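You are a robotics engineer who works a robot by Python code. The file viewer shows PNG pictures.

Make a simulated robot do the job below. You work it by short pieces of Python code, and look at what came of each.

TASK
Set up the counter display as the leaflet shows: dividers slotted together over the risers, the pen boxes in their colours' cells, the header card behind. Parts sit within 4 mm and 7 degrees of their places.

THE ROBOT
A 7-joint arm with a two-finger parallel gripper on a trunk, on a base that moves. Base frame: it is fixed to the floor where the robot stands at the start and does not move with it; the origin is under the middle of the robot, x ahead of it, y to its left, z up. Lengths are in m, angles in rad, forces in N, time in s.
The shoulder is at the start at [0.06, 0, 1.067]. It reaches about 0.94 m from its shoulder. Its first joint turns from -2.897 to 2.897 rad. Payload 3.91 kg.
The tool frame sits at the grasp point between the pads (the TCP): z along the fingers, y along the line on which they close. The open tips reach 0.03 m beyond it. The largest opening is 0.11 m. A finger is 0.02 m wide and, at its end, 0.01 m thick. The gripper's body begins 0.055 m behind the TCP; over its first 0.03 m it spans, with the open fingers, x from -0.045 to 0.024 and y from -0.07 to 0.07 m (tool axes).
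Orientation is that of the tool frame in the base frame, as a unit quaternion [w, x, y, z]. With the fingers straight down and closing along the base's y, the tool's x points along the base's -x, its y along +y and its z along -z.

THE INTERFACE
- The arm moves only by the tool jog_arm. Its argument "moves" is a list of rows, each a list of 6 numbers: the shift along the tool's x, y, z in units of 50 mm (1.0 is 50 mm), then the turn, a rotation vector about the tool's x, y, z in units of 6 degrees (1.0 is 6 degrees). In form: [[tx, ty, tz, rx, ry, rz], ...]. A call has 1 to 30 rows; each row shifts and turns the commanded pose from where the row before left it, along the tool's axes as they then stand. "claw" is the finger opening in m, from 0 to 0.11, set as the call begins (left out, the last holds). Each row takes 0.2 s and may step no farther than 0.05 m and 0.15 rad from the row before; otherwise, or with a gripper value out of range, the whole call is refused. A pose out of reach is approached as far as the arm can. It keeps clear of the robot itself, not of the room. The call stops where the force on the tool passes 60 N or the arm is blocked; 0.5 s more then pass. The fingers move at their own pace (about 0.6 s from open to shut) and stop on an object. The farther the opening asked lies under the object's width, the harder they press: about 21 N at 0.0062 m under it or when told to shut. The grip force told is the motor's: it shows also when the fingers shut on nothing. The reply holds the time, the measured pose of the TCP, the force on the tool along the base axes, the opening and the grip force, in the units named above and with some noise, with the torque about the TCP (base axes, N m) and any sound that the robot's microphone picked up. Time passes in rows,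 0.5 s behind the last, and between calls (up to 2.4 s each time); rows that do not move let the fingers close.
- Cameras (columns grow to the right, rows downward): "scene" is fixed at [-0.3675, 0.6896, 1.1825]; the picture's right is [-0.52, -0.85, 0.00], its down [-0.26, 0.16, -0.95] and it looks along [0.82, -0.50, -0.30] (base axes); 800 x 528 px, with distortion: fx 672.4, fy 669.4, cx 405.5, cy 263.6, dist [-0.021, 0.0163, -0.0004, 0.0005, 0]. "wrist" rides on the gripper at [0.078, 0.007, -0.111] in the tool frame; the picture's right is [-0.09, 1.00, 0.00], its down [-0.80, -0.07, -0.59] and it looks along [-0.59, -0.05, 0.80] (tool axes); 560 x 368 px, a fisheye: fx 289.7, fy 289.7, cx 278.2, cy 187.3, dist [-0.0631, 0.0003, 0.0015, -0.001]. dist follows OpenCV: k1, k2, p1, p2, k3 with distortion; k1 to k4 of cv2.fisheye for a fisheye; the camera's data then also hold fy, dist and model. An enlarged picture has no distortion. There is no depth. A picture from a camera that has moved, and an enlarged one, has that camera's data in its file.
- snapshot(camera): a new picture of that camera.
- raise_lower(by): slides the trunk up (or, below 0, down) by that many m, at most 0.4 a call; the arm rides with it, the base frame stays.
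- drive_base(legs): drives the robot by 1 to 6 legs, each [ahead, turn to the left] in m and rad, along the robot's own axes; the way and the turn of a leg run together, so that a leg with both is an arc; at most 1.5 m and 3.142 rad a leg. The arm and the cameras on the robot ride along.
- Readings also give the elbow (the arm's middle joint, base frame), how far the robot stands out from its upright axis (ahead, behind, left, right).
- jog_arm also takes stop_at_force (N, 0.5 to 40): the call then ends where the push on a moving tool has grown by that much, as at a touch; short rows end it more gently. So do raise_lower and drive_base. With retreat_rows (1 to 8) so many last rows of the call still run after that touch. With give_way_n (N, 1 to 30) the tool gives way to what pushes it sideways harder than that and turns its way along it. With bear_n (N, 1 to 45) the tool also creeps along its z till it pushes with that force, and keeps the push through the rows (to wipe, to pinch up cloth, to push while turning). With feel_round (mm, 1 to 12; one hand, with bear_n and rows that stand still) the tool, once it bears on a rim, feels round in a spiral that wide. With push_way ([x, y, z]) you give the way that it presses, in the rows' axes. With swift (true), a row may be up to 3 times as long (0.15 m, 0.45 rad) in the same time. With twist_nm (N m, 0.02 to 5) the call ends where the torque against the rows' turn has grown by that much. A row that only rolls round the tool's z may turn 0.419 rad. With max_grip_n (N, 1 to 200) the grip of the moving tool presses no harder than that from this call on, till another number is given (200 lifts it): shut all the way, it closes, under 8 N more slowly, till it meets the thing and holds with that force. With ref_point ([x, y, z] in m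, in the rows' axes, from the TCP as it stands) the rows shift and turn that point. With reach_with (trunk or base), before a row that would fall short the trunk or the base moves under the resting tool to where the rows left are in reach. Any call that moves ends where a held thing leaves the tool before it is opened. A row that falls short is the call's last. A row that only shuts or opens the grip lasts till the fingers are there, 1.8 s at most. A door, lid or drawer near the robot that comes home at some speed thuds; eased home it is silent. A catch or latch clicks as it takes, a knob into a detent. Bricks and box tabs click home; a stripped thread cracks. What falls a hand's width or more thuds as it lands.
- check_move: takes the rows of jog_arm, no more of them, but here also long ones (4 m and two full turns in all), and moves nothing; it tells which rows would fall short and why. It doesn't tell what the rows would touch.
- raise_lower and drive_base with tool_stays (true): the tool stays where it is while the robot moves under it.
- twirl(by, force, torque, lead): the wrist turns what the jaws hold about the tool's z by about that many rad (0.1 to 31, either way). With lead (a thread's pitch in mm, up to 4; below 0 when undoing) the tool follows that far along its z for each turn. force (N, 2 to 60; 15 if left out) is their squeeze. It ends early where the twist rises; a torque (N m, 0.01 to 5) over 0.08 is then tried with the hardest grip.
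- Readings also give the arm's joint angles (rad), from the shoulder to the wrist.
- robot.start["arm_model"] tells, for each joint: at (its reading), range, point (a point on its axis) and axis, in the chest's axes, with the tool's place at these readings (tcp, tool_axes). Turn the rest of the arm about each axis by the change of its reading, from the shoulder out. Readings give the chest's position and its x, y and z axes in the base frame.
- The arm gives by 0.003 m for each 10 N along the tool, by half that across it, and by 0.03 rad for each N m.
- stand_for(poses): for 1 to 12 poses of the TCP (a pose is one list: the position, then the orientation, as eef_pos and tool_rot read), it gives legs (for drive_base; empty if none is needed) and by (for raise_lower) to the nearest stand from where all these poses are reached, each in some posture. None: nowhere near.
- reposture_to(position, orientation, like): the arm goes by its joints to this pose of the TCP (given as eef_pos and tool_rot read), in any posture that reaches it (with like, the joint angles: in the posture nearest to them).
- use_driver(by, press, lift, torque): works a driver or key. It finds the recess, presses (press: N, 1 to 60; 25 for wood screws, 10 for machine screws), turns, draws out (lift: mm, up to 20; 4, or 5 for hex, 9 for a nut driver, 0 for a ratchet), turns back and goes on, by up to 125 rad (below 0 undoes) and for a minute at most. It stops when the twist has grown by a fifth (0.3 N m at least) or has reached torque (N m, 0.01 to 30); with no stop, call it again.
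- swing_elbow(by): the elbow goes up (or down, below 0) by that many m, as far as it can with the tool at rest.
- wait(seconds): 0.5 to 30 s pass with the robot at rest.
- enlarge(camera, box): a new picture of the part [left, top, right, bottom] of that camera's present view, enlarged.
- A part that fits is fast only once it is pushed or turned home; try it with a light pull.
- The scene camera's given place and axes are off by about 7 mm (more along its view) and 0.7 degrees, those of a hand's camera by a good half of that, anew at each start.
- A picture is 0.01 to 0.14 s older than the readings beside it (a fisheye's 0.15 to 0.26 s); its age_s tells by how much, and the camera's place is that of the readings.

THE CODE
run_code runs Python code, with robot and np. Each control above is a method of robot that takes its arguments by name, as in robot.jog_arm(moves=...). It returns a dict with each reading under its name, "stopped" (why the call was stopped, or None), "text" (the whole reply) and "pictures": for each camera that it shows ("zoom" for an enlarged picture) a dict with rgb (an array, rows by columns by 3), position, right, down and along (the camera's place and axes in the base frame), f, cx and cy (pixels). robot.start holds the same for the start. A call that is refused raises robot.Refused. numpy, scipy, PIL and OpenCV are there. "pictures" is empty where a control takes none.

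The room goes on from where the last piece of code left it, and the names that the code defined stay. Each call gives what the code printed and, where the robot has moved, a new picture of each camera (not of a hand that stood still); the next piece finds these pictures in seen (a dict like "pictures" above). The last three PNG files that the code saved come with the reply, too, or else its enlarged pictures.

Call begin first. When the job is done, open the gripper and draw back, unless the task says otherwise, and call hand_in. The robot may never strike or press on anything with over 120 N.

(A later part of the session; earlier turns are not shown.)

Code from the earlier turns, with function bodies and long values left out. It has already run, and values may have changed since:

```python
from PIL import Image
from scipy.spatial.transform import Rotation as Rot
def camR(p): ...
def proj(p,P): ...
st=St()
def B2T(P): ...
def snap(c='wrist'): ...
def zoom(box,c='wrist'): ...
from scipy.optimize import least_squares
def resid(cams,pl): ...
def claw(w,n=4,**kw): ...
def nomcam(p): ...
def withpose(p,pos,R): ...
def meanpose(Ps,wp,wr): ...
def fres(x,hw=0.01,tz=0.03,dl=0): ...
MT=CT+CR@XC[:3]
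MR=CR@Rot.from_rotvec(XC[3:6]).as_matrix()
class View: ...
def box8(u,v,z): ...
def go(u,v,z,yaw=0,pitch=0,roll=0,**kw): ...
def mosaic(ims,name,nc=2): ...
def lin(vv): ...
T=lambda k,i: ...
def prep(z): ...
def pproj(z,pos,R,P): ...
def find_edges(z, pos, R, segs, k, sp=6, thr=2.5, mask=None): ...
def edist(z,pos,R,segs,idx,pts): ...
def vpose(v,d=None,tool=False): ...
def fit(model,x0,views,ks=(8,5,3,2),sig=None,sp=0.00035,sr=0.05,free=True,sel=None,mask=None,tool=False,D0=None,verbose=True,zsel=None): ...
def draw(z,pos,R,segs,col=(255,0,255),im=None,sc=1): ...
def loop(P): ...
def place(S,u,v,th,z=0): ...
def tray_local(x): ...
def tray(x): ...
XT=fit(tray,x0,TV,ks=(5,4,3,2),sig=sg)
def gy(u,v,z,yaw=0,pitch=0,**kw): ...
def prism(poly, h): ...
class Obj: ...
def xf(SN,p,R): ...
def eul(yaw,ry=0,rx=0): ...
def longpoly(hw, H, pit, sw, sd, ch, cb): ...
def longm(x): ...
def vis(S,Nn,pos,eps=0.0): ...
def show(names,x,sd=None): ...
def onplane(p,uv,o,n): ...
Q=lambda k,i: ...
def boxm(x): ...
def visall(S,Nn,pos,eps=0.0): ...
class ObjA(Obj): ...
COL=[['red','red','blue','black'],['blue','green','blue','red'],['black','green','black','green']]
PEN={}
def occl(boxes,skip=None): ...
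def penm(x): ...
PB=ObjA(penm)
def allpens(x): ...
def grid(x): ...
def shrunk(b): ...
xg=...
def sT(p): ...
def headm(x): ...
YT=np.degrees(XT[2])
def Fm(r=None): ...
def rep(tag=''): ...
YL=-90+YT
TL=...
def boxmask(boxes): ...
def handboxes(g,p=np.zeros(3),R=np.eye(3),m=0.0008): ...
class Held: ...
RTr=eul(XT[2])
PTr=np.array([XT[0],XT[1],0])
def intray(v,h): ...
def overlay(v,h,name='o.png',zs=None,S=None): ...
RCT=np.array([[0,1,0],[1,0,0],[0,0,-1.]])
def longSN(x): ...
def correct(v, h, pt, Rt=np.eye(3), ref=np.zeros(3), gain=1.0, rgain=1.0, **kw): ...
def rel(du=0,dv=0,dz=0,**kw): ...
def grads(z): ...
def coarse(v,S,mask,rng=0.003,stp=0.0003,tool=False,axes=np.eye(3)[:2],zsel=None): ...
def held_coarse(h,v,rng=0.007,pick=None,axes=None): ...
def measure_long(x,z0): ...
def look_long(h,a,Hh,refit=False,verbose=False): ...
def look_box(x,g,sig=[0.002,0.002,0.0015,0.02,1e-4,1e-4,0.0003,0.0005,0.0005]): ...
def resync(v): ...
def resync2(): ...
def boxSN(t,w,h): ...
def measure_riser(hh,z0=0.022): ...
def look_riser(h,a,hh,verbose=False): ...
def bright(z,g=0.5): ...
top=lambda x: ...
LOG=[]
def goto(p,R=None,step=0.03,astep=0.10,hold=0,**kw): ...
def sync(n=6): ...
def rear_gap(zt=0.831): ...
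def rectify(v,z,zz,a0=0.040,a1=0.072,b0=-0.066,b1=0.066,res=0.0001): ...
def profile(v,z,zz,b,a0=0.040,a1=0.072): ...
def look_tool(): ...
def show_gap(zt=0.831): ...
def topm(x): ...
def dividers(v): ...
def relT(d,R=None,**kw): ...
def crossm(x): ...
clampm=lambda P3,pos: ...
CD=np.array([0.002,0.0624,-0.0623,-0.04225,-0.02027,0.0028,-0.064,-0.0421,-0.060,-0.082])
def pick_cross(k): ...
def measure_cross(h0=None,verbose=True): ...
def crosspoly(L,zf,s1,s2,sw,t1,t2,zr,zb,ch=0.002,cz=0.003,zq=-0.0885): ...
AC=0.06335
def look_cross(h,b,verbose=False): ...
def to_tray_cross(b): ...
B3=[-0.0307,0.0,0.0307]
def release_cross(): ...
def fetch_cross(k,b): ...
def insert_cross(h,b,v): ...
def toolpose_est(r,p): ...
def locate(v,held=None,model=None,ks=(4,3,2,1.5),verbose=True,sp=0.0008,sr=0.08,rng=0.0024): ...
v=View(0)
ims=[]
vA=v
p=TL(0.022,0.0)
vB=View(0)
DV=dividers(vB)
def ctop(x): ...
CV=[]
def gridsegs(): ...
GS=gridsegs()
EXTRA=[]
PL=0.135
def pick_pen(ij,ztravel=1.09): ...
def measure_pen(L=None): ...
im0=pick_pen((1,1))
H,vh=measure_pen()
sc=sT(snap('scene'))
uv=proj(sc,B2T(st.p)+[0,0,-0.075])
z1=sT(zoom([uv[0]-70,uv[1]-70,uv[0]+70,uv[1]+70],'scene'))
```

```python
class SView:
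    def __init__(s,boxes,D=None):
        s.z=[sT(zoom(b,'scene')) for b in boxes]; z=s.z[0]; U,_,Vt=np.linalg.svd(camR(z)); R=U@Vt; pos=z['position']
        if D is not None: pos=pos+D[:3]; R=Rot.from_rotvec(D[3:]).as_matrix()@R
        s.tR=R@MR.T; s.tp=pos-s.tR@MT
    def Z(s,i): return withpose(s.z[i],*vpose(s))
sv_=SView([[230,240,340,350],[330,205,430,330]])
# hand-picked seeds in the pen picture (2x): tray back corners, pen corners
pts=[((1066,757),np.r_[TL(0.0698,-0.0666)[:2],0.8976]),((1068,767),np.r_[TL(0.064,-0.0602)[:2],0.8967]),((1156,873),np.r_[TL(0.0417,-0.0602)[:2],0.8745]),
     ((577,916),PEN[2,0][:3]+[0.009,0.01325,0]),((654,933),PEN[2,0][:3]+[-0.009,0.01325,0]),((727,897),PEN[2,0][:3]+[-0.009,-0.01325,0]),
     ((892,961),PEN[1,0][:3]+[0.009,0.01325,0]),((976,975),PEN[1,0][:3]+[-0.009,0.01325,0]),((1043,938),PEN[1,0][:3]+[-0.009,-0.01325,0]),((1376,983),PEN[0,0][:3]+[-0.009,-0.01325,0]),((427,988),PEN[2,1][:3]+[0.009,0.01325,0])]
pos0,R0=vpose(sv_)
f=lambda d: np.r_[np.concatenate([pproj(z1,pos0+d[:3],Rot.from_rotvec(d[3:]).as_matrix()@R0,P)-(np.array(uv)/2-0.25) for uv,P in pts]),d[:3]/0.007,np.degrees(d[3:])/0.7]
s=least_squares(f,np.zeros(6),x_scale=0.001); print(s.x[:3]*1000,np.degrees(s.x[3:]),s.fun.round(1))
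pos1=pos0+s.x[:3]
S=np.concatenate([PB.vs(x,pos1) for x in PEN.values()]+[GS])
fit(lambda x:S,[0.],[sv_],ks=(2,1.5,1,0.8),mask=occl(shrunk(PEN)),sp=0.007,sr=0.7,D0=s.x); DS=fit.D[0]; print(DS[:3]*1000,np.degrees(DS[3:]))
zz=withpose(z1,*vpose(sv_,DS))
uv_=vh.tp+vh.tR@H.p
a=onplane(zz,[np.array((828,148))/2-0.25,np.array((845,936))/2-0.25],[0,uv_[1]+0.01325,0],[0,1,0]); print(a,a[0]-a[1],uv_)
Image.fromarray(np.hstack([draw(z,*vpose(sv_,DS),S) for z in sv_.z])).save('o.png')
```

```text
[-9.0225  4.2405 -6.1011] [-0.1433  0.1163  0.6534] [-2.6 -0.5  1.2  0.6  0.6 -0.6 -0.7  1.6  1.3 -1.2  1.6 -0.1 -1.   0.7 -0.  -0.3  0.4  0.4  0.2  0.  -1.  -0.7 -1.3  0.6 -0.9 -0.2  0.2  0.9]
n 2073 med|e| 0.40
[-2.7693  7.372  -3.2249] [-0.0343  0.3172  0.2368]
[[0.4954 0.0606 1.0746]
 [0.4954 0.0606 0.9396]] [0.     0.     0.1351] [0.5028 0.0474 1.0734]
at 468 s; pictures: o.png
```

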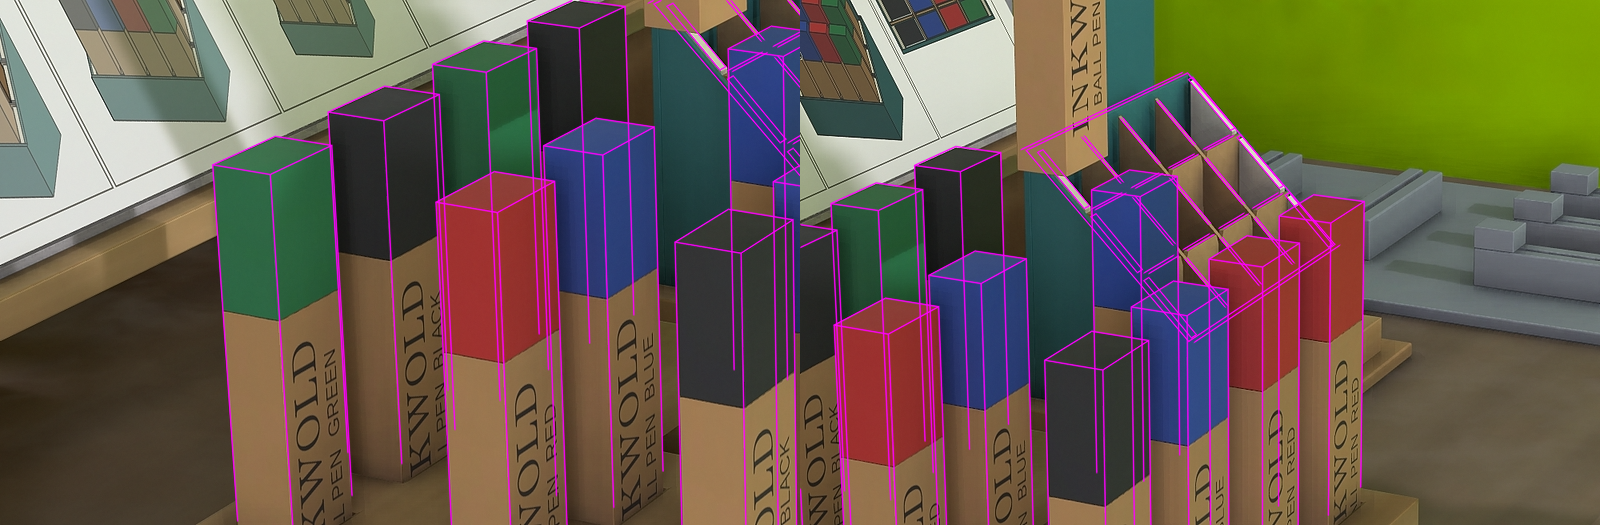

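```python
AROW=[0.0102,0.0325,0.0540]; ZFL=[0.787,0.809,0.831]; ZM=[0.8535,0.8755,0.8976]
def cell(r,c): # c 0..3 = green, red, blue, black
    a=AROW[r]; w=[-0.0602]
    for x in CV: b=x[0]+(a-0.032)*x[1]; w+=[b-0.001,b+0.001]
    w.append(0.0602); return a,(w[2*c]+w[2*c+1])/2
PLACED={}
def look_pen(h,r,c,verbose=False):
    a,b=cell(r,c); v=View(0)
    pos=vpose(v)[0]; vmax=min(pos[1]+0.004,-0.088)
    v0=TL(a,b)[1]
    v.zoom(box8((0.529,0.602),(max(v0+0.005,vmax-0.06),vmax),(0.835,0.895)),2); v.zoom(box8((0.529,0.602),(-0.225,min(v0+0.03,vmax)),(0.835,0.895)),2)
    locate(v,h,model=GS,verbose=verbose); p,R=intray(v,h)
    q=(p+R@[0,0,-PL])*1000; v.q3=q; v.e=np.array([a,b])-q[:2]/1000
    print('foot err a %.2f b %.2f z %.1f | top err %.2f %.2f'%(-v.e[0]*1000,-v.e[1]*1000,q[2],(p[0]-a)*1000,(p[1]-b)*1000),'rot',np.degrees(Rot.from_matrix(R).as_rotvec()).round(2),'F',Fm(),'q',np.round(v.q,2),'d',(v.d[:3]*1000).round(1))
    return v
def approach_pen(h,r,c,ztravel=1.09):
    a,b=cell(r,c); p=TL(a,b)
    tops=[ZFL[k[0]]+PL for k in PLACED if abs(k[0]-r)<=1 and abs(k[1]-c)<=1]
    z1=max([ZM[r]+0.012]+[t+0.008 for t in tops])
    gy(p[0],p[1],ztravel,YL,step=0.025); gy(p[0],p[1],z1+0.149,YL,step=0.012,hold=3)
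    v=look_pen(h,r,c)
    correct(v,h,[a,b,v.q3[2]/1000-0.003],ref=[0,0,-PL],rgain=0.6,stop_at_force=2.5); v=look_pen(h,r,c)
    return v
v=approach_pen(H,0,0); overlay(v,H,S=GS)
```

```text
foot err a -0.17 b -0.49 z 863.0 | top err -0.66 -1.09 rot [ 0.25 -0.21  0.05] F [ 0.4   0.14 -0.61] q [1157.      0.19    0.9 ] d [0.2 0.5 0.1]
foot err a 0.54 b 1.05 z 859.4 | top err 0.12 0.48 rot [ 0.24 -0.18  0.04] F [-0.18  0.02  0.25] q [1111.      0.21    0.95] d [ 0.1  0.1 -1. ]
at 474 s; pictures: scene, wrist, o.png
```

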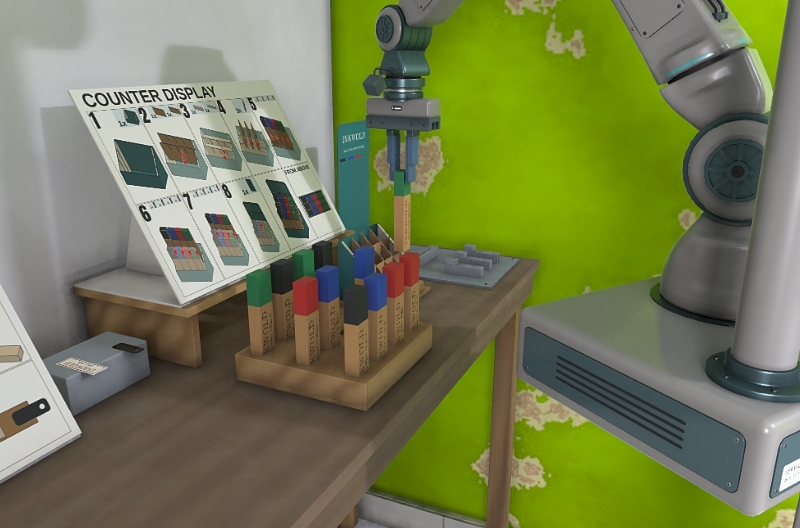

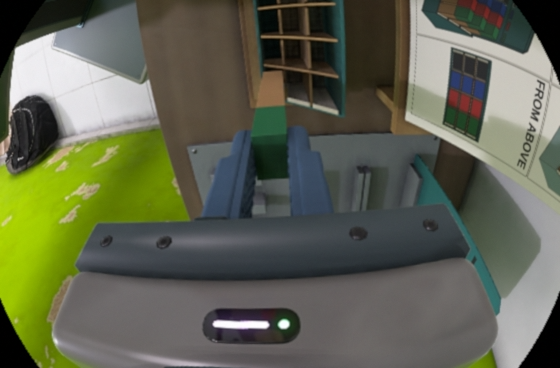

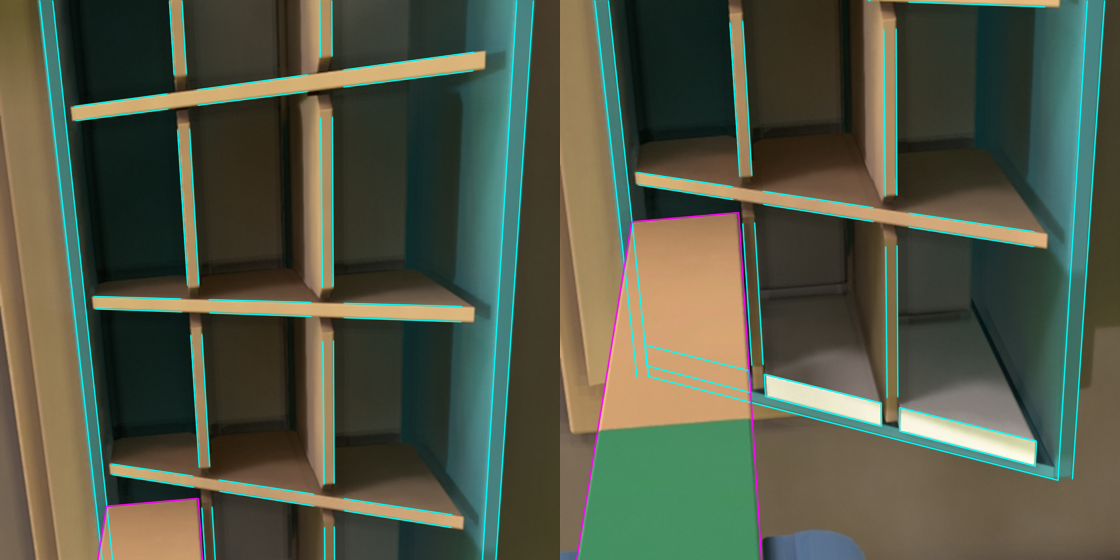

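```python
def insert_pen(h,r,c,v):
    if v.q3[2]/1000>ZM[r]+0.012:
        for i in range(3):
            if abs(v.e).max()<0.0007: break
            rel(*(0.65*v.e),-0.0007,stop_at_force=2.5,hold=2); v=look_pen(h,r,c)
        rel(*(0.5*v.e),ZM[r]+0.006-v.q3[2]/1000,step=0.004,stop_at_force=2.5); stp=st.r['stopped']; v=look_pen(h,r,c)
        if stp: return v,False
    for i in range(4):
        if abs(v.e).max()<0.00045: break
        rel(*(0.6*v.e),-0.0005,stop_at_force=2.5,hold=2); v=look_pen(h,r,c)
    for zt,stp_ in ((ZM[r]-0.012,0.002),(ZM[r]-0.028,0.002),(ZFL[r]+0.004,0.004)):
        rel(*(0.5*v.e),zt-v.q3[2]/1000,step=stp_,stop_at_force=2.5); stp=st.r['stopped']; v=look_pen(h,r,c)
        if stp: return v,False
    rel(*(0.4*v.e),-0.008,step=0.001,stop_at_force=2.5); stp=st.r['stopped']; v=look_pen(h,r,c)
    return v,bool(stp) and abs(v.q3[2]/1000-ZFL[r])<0.0025
def release_pen(h,r,c,v):
    p,R=intray(v,h); PLACED[r,c]=(p,R)
    EXTRA.append((PTr+RTr@(p+[0,0,-PL/2]),RTr,np.array([0.0102,0.0145,PL/2+0.001])))
    claw(0.026,5); rep('open')
    rel(0,0,0.03,step=0.005,stop_at_force=3,hold=1); assert not st.r['stopped']
v,ok=insert_pen(H,0,0,v); print(ok); overlay(v,H,S=GS)
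if ok: release_pen(H,0,0,v)
z1=sT(zoom([325,195,425,285],'scene')); Image.fromarray(z1['rgb']).save('o2.png')
```

```text
foot err a -0.02 b 0.70 z 860.1 | top err -0.47 0.16 rot [ 0.23 -0.19  0.03] F [ 0.02  0.28 -0.33] q [1104.      0.22    0.95] d [-0.7 -0.  -0.2]
foot err a -0.41 b -0.68 z 859.8 | top err -0.82 -1.21 rot [ 0.23 -0.17  0.03] F [-0.05  0.27 -0.48] q [1159.      0.19    0.88] d [ 0.1  0.3 -0.5]
foot err a -0.65 b 0.48 z 858.5 | top err -1.08 -0.17 rot [ 0.27 -0.18  0.07] F [-0.25  0.65 -0.32] q [1146.      0.21    0.87] d [-0.4  0.3  0. ]
foot err a 0.74 b 0.01 z 858.3 | top err 0.36 -0.58 rot [ 0.25 -0.16  0.04] F [ 0.12 -0.08 -0.07] q [1126.      0.2     0.94] d [ 0.1  0.3 -0.3]
foot err a 0.36 b -0.18 z 841.2 | top err -0.03 -0.72 rot [ 0.23 -0.17  0.04] F [-0.18  0.45 -0.22] q [1118.      0.16    0.95] d [ 0.6 -0.3 -0.3]
foot err a 0.44 b -0.29 z 825.7 | top err 0.01 -0.80 rot [ 0.22 -0.18  0.05] F [-0.19 -0.02  0.05] q [1163.      0.19    0.98] d [0.5 0.3 0.1]
foot err a 0.61 b 0.00 z 790.5 | top err 0.26 -0.51 rot [ 0.22 -0.15  0.04] F [ 0.02  0.02 -0.53] q [1163.      0.15    0.97] d [ 0.3  0.4 -0.6]
STOPPED: stopped in row 7: the force on the tool changed by as much as was aske
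foot err a 0.65 b -0.86 z 786.3 | top err 0.29 -1.40 rot [ 0.23 -0.15  0.04] F [0.33 0.14 0.1 ] q [1161.      0.21    0.96] d [ 0.1  0.7 -0.5]
True
open cmd [ 0.5422 -0.2018  0.9374] meas [ 0.5433 -0.2044  0.9365] F [ 0.16 -0.29  0.22] Tq [ 0.01 -0.02 -0.04] gap 0.0256 gf 0.1 stop None []
at 489 s; pictures: scene, wrist, o.png, o2.png
```

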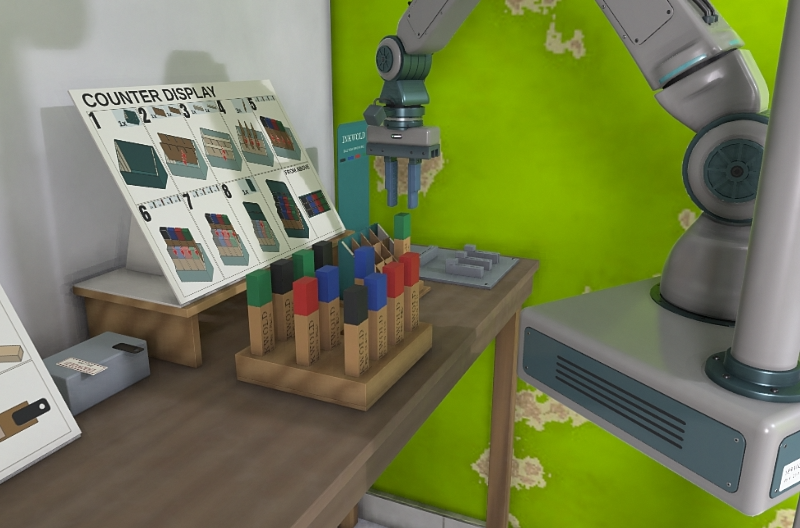

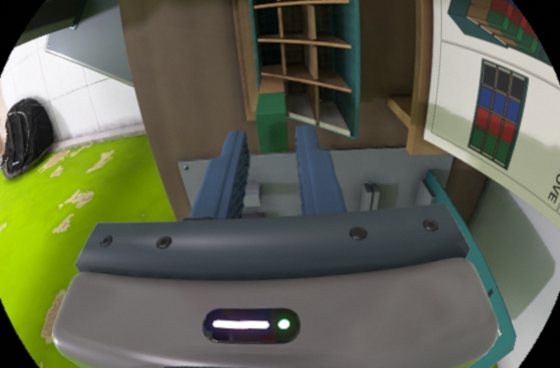

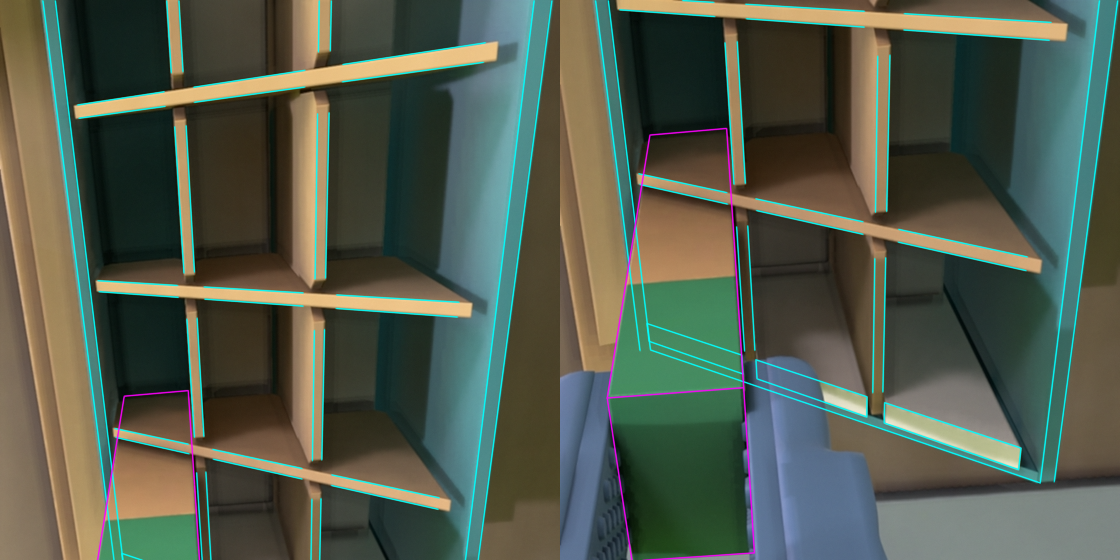

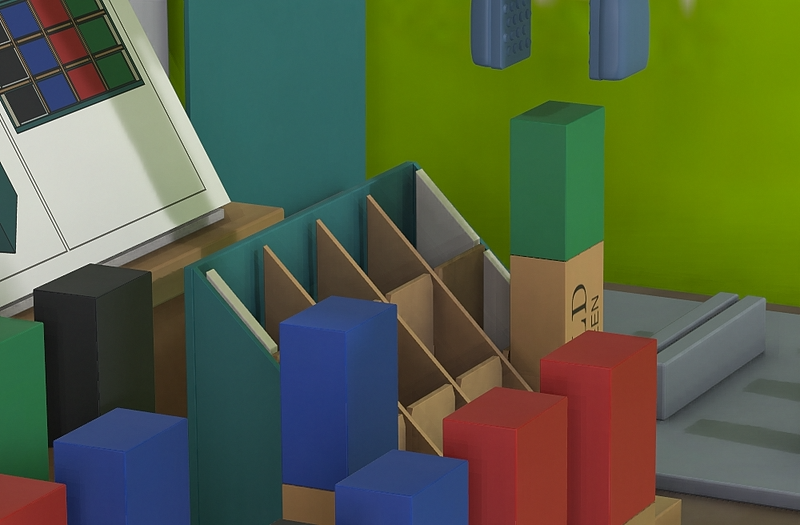

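```python
NAMES=['green','red','blue','black']
def do_pen(ij,r,c):
    global H,v
    assert COL[ij[0]][ij[1]]==NAMES[c]
    zt=[1.10,1.115,1.135][r]
    im0=pick_pen(ij,zt)
    H,vh=measure_pen()
    assert abs(H.p[2]-0.0145)<0.002 and np.degrees(abs(H.x[3:])).max()<1.5
    v=approach_pen(H,r,c,zt); v0=v
    v,ok=insert_pen(H,r,c,v); print('seated',ok)
    a=draw(v0.z[1],*vpose(v0),GS,(0,255,255)); a=draw(v0.z[1],MT,MR,H.O.vs(H.x,MT),im=a)
    mosaic([draw(vh.z[0],MT,MR,H.O.vs(H.x,MT)),a],'o.png')
    if ok: release_pen(H,r,c,v)
    z1=sT(zoom([320,170,440,290],'scene')); Image.fromarray(z1['rgb']).save('o2.png')
    return ok
do_pen((0,0),0,1)
```

```text
pen (0, 0) off [ 0.04  0.68 -0.35] yaw 0.45 med 0.38 n 171 tool-pen [ 1.09 -1.63 49.64]
cap colour [144.  57.  47.] red
shut cmd [ 0.4364 -0.001   0.9367] meas [ 0.4386 -0.0019  0.9346] F [ 0.19 -0.14  0.22] Tq [-0.03 -0.02  0.  ] gap 0.017 gf 22.0 stop None []
lifted cmd [ 0.4364 -0.001   1.1   ] meas [ 0.4394 -0.002   1.0965] F [ 0.03 -0.51  0.42] Tq [-0.02  0.02  0.  ] gap 0.017 gf 21.0 stop None []
held p [-0.93 -0.18 15.55] bottom [ -0.09  -1.24 150.55] rot [0.36 0.45 0.08] sd [0.08 0.15 0.27] [0.05 0.05 0.23] med 0.16 n 138
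foot err a 0.11 b -1.14 z 927.0 | top err 0.50 -1.67 rot [ 0.22  0.17 -0.16] F [ 0.07  0.16 -0.61] q [1250.     0.2    0.9] d [ 0.4  0.2 -0. ]
foot err a -0.18 b 0.17 z 924.1 | top err 0.19 -0.32 rot [ 0.21  0.16 -0.15] F [ 0.21 -0.13 -0.06] q [1240.      0.17    0.91] d [ 0.5 -0.1 -0.3]
foot err a 0.09 b 0.28 z 859.1 | top err 0.47 -0.18 rot [ 0.19  0.16 -0.14] F [ 0.14  0.04 -0.55] q [1177.      0.18    0.89] d [ 0.3 -0.4  0.2]
foot err a 0.47 b -0.18 z 841.3 | top err 0.86 -0.66 rot [ 0.21  0.17 -0.15] F [-0.1  -0.13 -0.19] q [1150.      0.17    0.9 ] d [ 0.5  0.2 -0.1]
foot err a 0.51 b -0.00 z 825.2 | top err 0.91 -0.45 rot [ 0.19  0.17 -0.14] F [-0.22 -0.26 -0.13] q [1109.      0.18    0.92] d [ 0.1  0.6 -0.7]
foot err a 1.00 b -0.50 z 790.5 | top err 1.52 -0.96 rot [ 0.2   0.22 -0.13] F [-0.16  0.3  -0.31] q [1060.      0.31    0.77] d [ 1.  -0.  -0.1]
STOPPED: stopped in row 8: the force on the tool changed by as much as was aske
foot err a 0.61 b -0.63 z 786.4 | top err 1.28 -1.28 rot [ 0.27  0.28 -0.11] F [-0.2  -0.47  0.  ] q [1066.      0.34    0.78] d [0.7 0.1 0.5]
seated True
open cmd [ 0.541  -0.1696  0.9391] meas [ 0.5439 -0.1722  0.9365] F [0.1  0.1  0.15] Tq [ 0.04 -0.01 -0.01] gap 0.0258 gf 0.0 stop None []
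at 524 s; pictures: scene, wrist, o.png, o2.png
```

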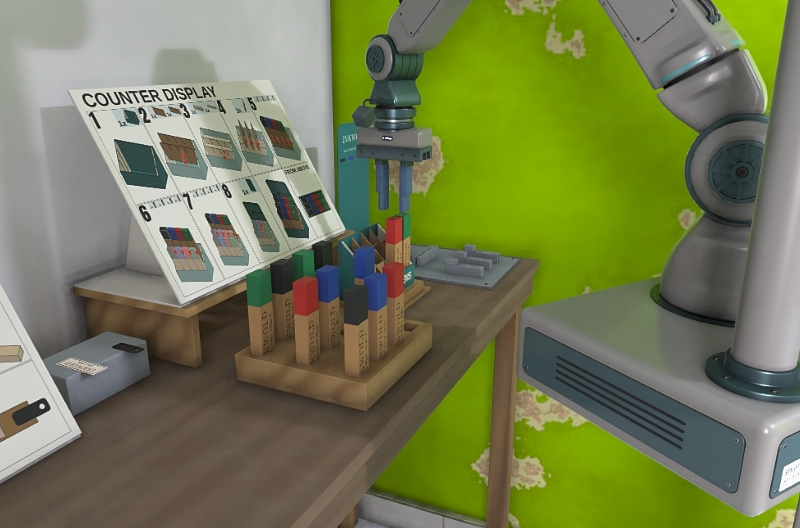

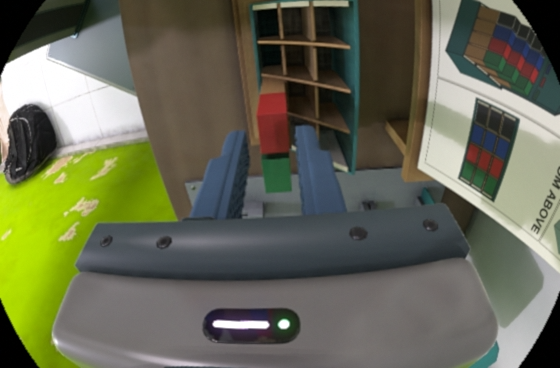

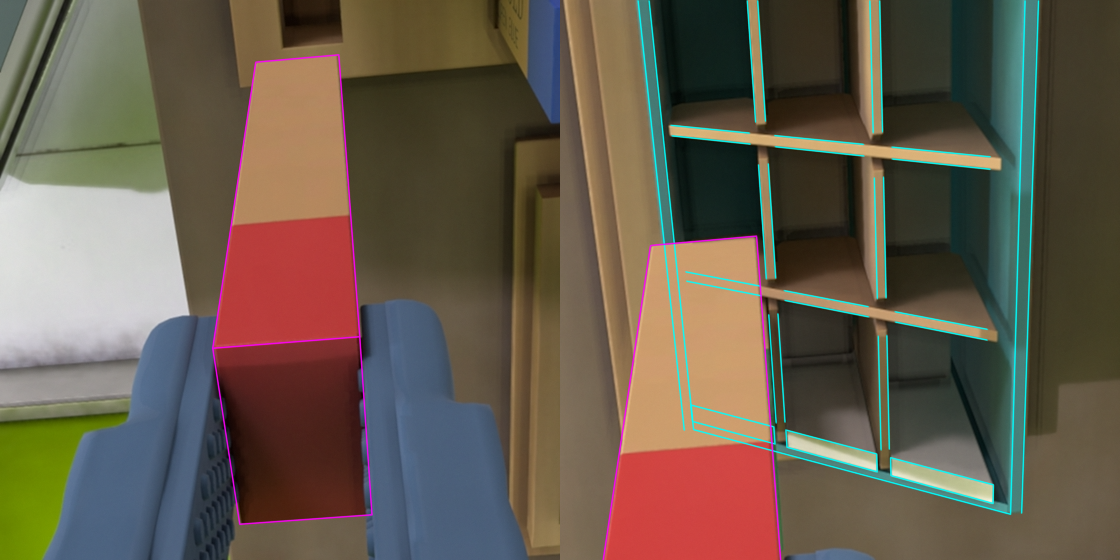

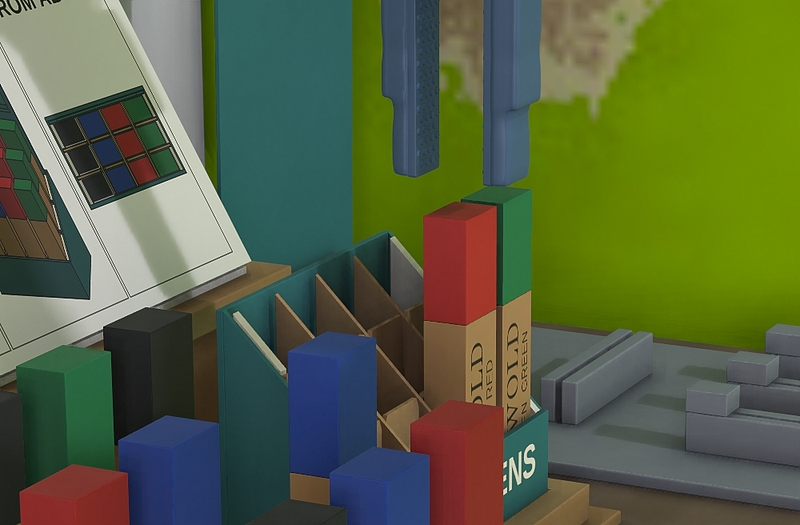

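```python
def resync_p():
    gy(*B2T(st.p)[:2],max(B2T(st.p)[2]+0.03,1.03),YL,hold=2); d=st.mp-st.p
    st.p=st.mp.copy(); LOG.clear(); print('resync',(B2T(d)*1000).round(1))
resync_p()
if do_pen((1,0),0,2):
    resync_p(); do_pen((2,0),0,3)
```

```text
resync [ 2.2 -2.6 -0.4]
pen (1, 0) off [-0.24  0.4  -0.22] yaw 0.35 med 0.18 n 173 tool-pen [ 0.2  -0.09 50.65]
cap colour [ 55.  79. 128.] blue
shut cmd [ 0.5054 -0.0022  0.9356] meas [ 0.5062 -0.0017  0.9326] F [-0.01 -0.07  0.27] Tq [ 0.02 -0.01 -0.02] gap 0.0167 gf 20.9 stop None []
lifted cmd [ 0.5054 -0.0022  1.1   ] meas [ 0.5053 -0.0002  1.0978] F [-0.16 -0.25 -0.12] Tq [ 0.01 -0.03 -0.04] gap 0.0167 gf 20.9 stop None []
held p [-1.36 -0.17 14.48] bottom [ -0.36  -1.14 149.47] rot [0.42 0.41 0.06] sd [0.08 0.14 0.25] [0.05 0.06 0.23] med 0.14 n 138
foot err a -1.46 b 0.85 z 927.5 | top err -1.18 0.31 rot [ 0.23  0.12 -0.17] F [-0.21 -0.16 -0.35] q [1063.      0.29    0.79] d [ 0.3  1.3 -1. ]
foot err a 0.24 b 0.34 z 924.3 | top err 0.72 -0.29 rot [ 0.26  0.2  -0.11] F [ 0.11 -0.03  0.16] q [1070.      0.34    0.79] d [ 1.1 -0.2  0.2]
foot err a 0.80 b -0.27 z 859.9 | top err 1.30 -0.81 rot [ 0.23  0.21 -0.17] F [ 0.27 -0.03 -0.25] q [934.     0.37   0.75] d [ 0.5  0.6 -0.3]
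foot err a 0.70 b -0.25 z 860.2 | top err 1.35 -0.84 rot [ 0.25  0.28 -0.14] F [ 0.15  0.43 -0.48] q [935.     0.37   0.79] d [ 0.6  0.6 -0.1]
foot err a 0.07 b -0.59 z 859.1 | top err 0.47 -1.14 rot [ 0.23  0.17 -0.16] F [-0.15 -0.12 -0.13] q [978.     0.36   0.78] d [1.2 0.3 0.5]
foot err a -0.18 b 0.48 z 858.7 | top err 0.14 -0.01 rot [ 0.21  0.14 -0.13] F [-0.33 -0.44 -0.53] q [977.     0.31   0.78] d [ 0.6 -0.5 -0.8]
foot err a 0.26 b -0.30 z 857.6 | top err 0.71 -0.90 rot [ 0.25  0.19 -0.12] F [-0.2  -0.19 -0.58] q [971.     0.41   0.77] d [ 1.1 -0.9 -1.3]
foot err a 0.03 b 0.39 z 842.0 | top err 0.55 -0.13 rot [ 0.22  0.22 -0.15] F [ 0.07 -0.   -0.36] q [890.     0.4    0.84] d [ 0.3 -0.3  0.1]
foot err a 0.05 b 0.16 z 825.7 | top err 0.50 -0.44 rot [ 0.26  0.19 -0.15] F [-0.   -0.27 -0.19] q [871.     0.45   0.82] d [ 0.  -0.   0.3]
foot err a 0.61 b -0.43 z 790.6 | top err 1.09 -0.95 rot [ 0.22  0.2  -0.13] F [ 0.21  0.05 -0.39] q [788.     0.55   0.78] d [-0.2 -0.3  0.1]
STOPPED: stopped in row 8: the force on the tool changed by as much as was aske
foot err a 0.27 b -0.46 z 786.3 | top err 0.63 -0.85 rot [ 0.16  0.15 -0.14] F [-0.31 -0.64  1.1 ] q [864.     0.55   0.77] d [ 1.1  0.3 -0.1]
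seated True
open cmd [ 0.5419 -0.141   0.9382] meas [ 0.5422 -0.1413  0.9362] F [ 0.06 -0.2   0.06] Tq [ 0.01  0.02 -0.03] gap 0.0258 gf 0.1 stop None []
resync [ 0.1  2.3 -2.3]
pen (2, 0) off [-0.18  0.52 -0.67] yaw -0.02 med 0.42 n 170 tool-pen [ 0.61 -1.18 53.35]
cap colour [59. 61. 54.] black
shut cmd [ 0.5731 -0.0007  0.9333] meas [ 0.5741 -0.0027  0.9332] F [ 0.06 -0.03 -0.12] Tq [-0.02  0.03  0.  ] gap 0.0169 gf 21.3 stop None []
lifted cmd [ 0.5731 -0.0007  1.1   ] meas [ 0.5726 -0.0022  1.1009] F [ 0.12 -0.26  0.13] Tq [ 0.02 -0.   -0.02] gap 0.0168 gf 20.9 stop None []
held p [ 0.01 -0.1  13.98] bottom [  1.11   0.17 148.98] rot [ 0.47 -0.11 -0.  ] sd [0.11 0.2  0.37] [0.06 0.06 0.18] med 0.23 n 140
foot err a -0.14 b -0.60 z 930.0 | top err -0.96 -1.11 rot [ 0.21 -0.35 -0.2 ] F [ 0.07 -0.04  0.05] q [863.     0.5    0.71] d [ 0.1 -0.4 -0. ]
foot err a 0.97 b 0.00 z 927.7 | top err 0.24 -0.60 rot [ 0.26 -0.31 -0.18] F [ 0.15 -0.49 -0.49] q [870.     0.5    0.73] d [0.9 0.9 0.4]
foot err a 0.31 b 0.74 z 926.4 | top err -0.43 0.06 rot [ 0.29 -0.31 -0.14] F [-0.1   0.15 -0.55] q [854.     0.51   0.72] d [ 0.4  1.1 -0.5]
foot err a -0.29 b -0.12 z 925.3 | top err -1.12 -0.61 rot [ 0.21 -0.35 -0.19] F [-0.07  0.12  0.03] q [865.     0.48   0.74] d [ 0.1  0.2 -1. ]
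foot err a 0.12 b -0.56 z 859.6 | top err -0.65 -1.19 rot [ 0.27 -0.33 -0.21] F [-0.3  -0.   -0.23] q [797.     0.57   0.67] d [ 0.4  0.2 -0.5]
foot err a 0.36 b -0.50 z 858.5 | top err -0.47 -1.02 rot [ 0.22 -0.35 -0.19] F [ 0.3  -0.13  0.22] q [776.     0.49   0.68] d [ 0.6 -0.2  0.3]
foot err a -0.26 b 0.64 z 858.7 | top err -0.76 0.07 rot [ 0.24 -0.21 -0.2 ] F [ 0.11 -0.27 -0.13] q [730.     0.44   0.73] d [-0.1  0.7  0.6]
foot err a 0.30 b -0.19 z 858.7 | top err -0.31 -0.69 rot [ 0.21 -0.26 -0.17] F [ 0.03 -0.38 -0.42] q [721.     0.45   0.73] d [ 0.4  0.2 -0.1]
foot err a 0.31 b -0.54 z 840.8 | top err -0.46 -0.98 rot [ 0.18 -0.33 -0.2 ] F [-0.16 -0.02  0.  ] q [757.     0.49   0.66] d [ 0.8 -0.1 -0.1]
foot err a 0.34 b 0.01 z 825.9 | top err -0.39 -0.59 rot [ 0.25 -0.31 -0.12] F [-0.14  0.19  0.08] q [642.     0.44   0.74] d [ 0.3  0.3 -0.5]
foot err a -0.29 b -0.78 z 790.3 | top err -0.77 -1.32 rot [ 0.23 -0.21 -0.19] F [ 0.   -0.45 -0.56] q [595.     0.43   0.75] d [ 0.8 -0.8 -0.6]
STOPPED: stopped in row 8: the force on the tool changed by as much as was aske
foot err a -0.04 b -0.90 z 786.6 | top err -0.69 -1.31 rot [ 0.17 -0.28 -0.17] F [-0.8   0.06  0.4 ] q [589.     0.39   0.79] d [ 0.2 -0.2 -0.3]
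seated True
open cmd [ 0.5412 -0.1091  0.9349] meas [ 0.5405 -0.1113  0.9356] F [ 0.18 -0.17  0.09] Tq [ 0.   -0.01 -0.02] gap 0.0255 gf 0.0 stop None []
at 599 s; pictures: scene, wrist, o.png, o2.png
```

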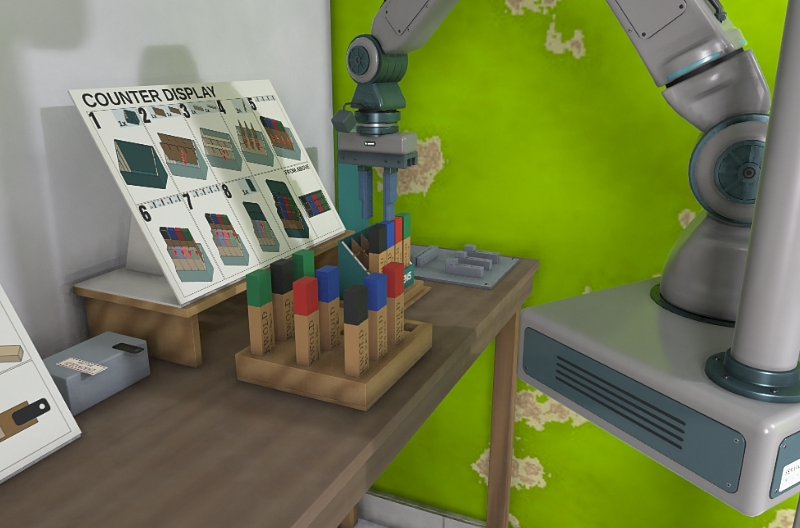

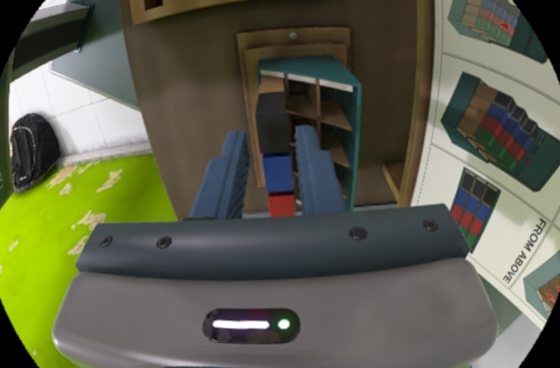

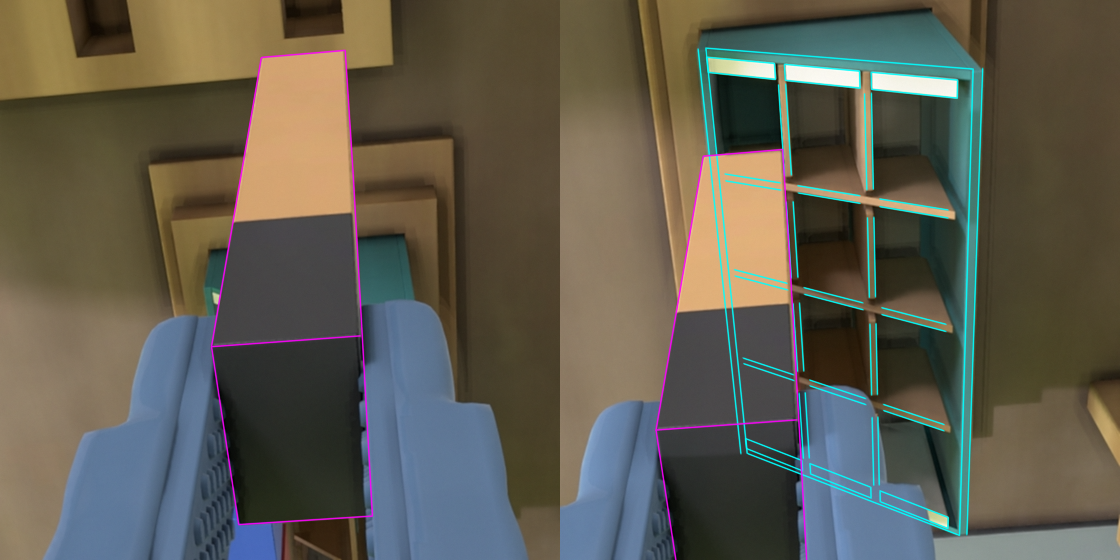

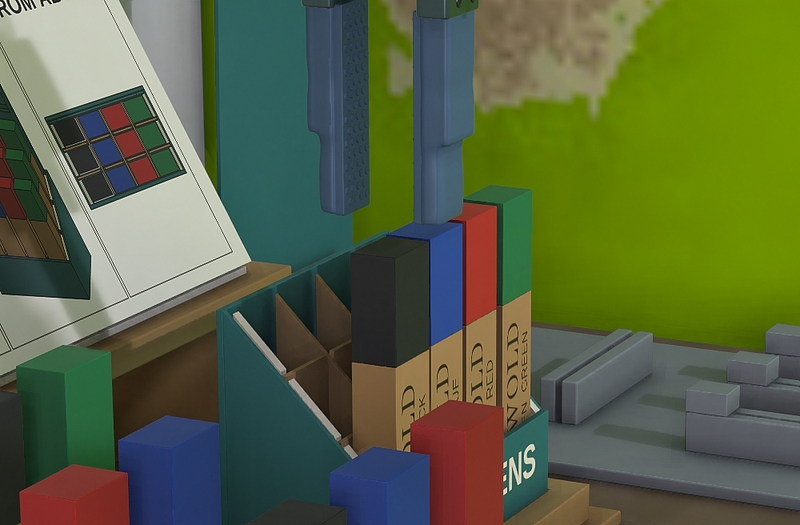

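```python
def regrid(a_cam=0.045):
    global DV,CV,GS,vB
    z=max([ZFL[k[0]]+PL for k in PLACED])+0.075
    gy(*B2T(st.p)[:2],max(z,B2T(st.p)[2]),YL); claw(0.1,2); p=TL(a_cam-0.0094,0.0); gy(p[0],p[1],z,YL,hold=3)
    vB=View(0); vB.zoom(box8((0.530,0.6),(-0.15,-0.088),(0.835,0.895)),3); vB.zoom(box8((0.530,0.6),(-0.225,-0.15),(0.835,0.895)),3); locate(vB)
    m=boxmask(handboxes(0.1,vB.tp,vB.tR)+EXTRA)
    for k,x in enumerate(CV):
        CV[k]=fit(ctop,[x[0],x[1],0,0.00205],[vB],ks=(6,4,3,2,1.5),sig=[0.001,0.02,0.0001,0.00005],free=False,verbose=False,mask=m); show('b yaw dz th'.split(),CV[k],fit.sd)
    for k,x in enumerate(DV):
        x=fit(topm,x,[vB],ks=(4,3,2,1.5),sig=[0.0005,1e-6,1e-6,0.005,0.00005],free=False,verbose=False,mask=m); DV[k]=x
        print('divider a near/far %.2f %.2f thick %.2f'%((x[0]-x[3]*0.06)*1000,(x[0]+x[3]*0.06)*1000,x[4]*1000),'med',np.median(abs(fit.e)).round(2),len(fit.e))
    GS=gridsegs(); overlay(vB,None,S=GS)
def toprect(x): return place(np.array(loop([(-0.009,-0.01325,0),(0.009,-0.01325,0),(0.009,0.01325,0),(-0.009,0.01325,0)]))@eul(x[3]).T+x[:3],*XT[:3])
def pen_tops(v,keys,name='o2.png'):
    P=np.concatenate([toprect(np.r_[cell(*k),ZFL[k[0]]+PL,0]).reshape(-1,3) for k in keys]); n=len(v.z); v.zoom(P,5); S=[]
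    for k in keys:
        a,b=cell(*k); x0=np.r_[PLACED[k][0][:2],ZFL[k[0]]+PL,0]
        x=fit(toprect,x0,[v],ks=(6,4,3,2),sig=[0.002,0.002,0.0002,0.03],free=False,verbose=False,zsel=[n],mask=boxmask(handboxes(v.r['finger_gap'],v.tp,v.tR)))
        print(k,NAMES[k[1]],'top off a %.2f b %.2f yaw %.1f'%((x[0]-a)*1000,(x[1]-b)*1000,np.degrees(x[3])),'med %.2f n %d'%(np.median(abs(fit.e)),len(fit.e))); S.append(toprect(x))
    Image.fromarray(draw(v.z[n],*vpose(v),np.concatenate(S),sc=2)).save(name)
resync_p(); regrid(0.04); pen_tops(vB,list(PLACED))
```

```text
resync [ 0.9 -1.3  0.8]
coarse [0.  0.6 0. ] cam delta [ 0.02  0.53 -0.22] [0.02 0.04 0.05] [363.     0.18   0.91]
b=-30.01(0.09) yaw=-2.25(4.29) dz=-0.00(0.10) th=2.04(0.04)
b=0.74(0.06) yaw=3.15(2.93) dz=0.00(0.10) th=2.06(0.04)
b=31.27(0.06) yaw=24.84(3.02) dz=-0.00(0.10) th=2.04(0.04)
divider a near/far 21.53 21.63 thick 2.02 med 0.61 127
divider a near/far 43.34 43.35 thick 1.89 med 0.42 217
(0, 0) green top off a 0.57 b -0.55 yaw 0.7 med 0.50 n 50
(0, 1) red top off a 0.87 b -0.35 yaw -0.0 med 0.51 n 55
(0, 2) blue top off a 0.45 b 0.08 yaw -0.2 med 0.40 n 67
(0, 3) black top off a -0.22 b -0.64 yaw -0.2 med 0.80 n 75
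at 602 s; pictures: scene, wrist, o.png, o2.png
```

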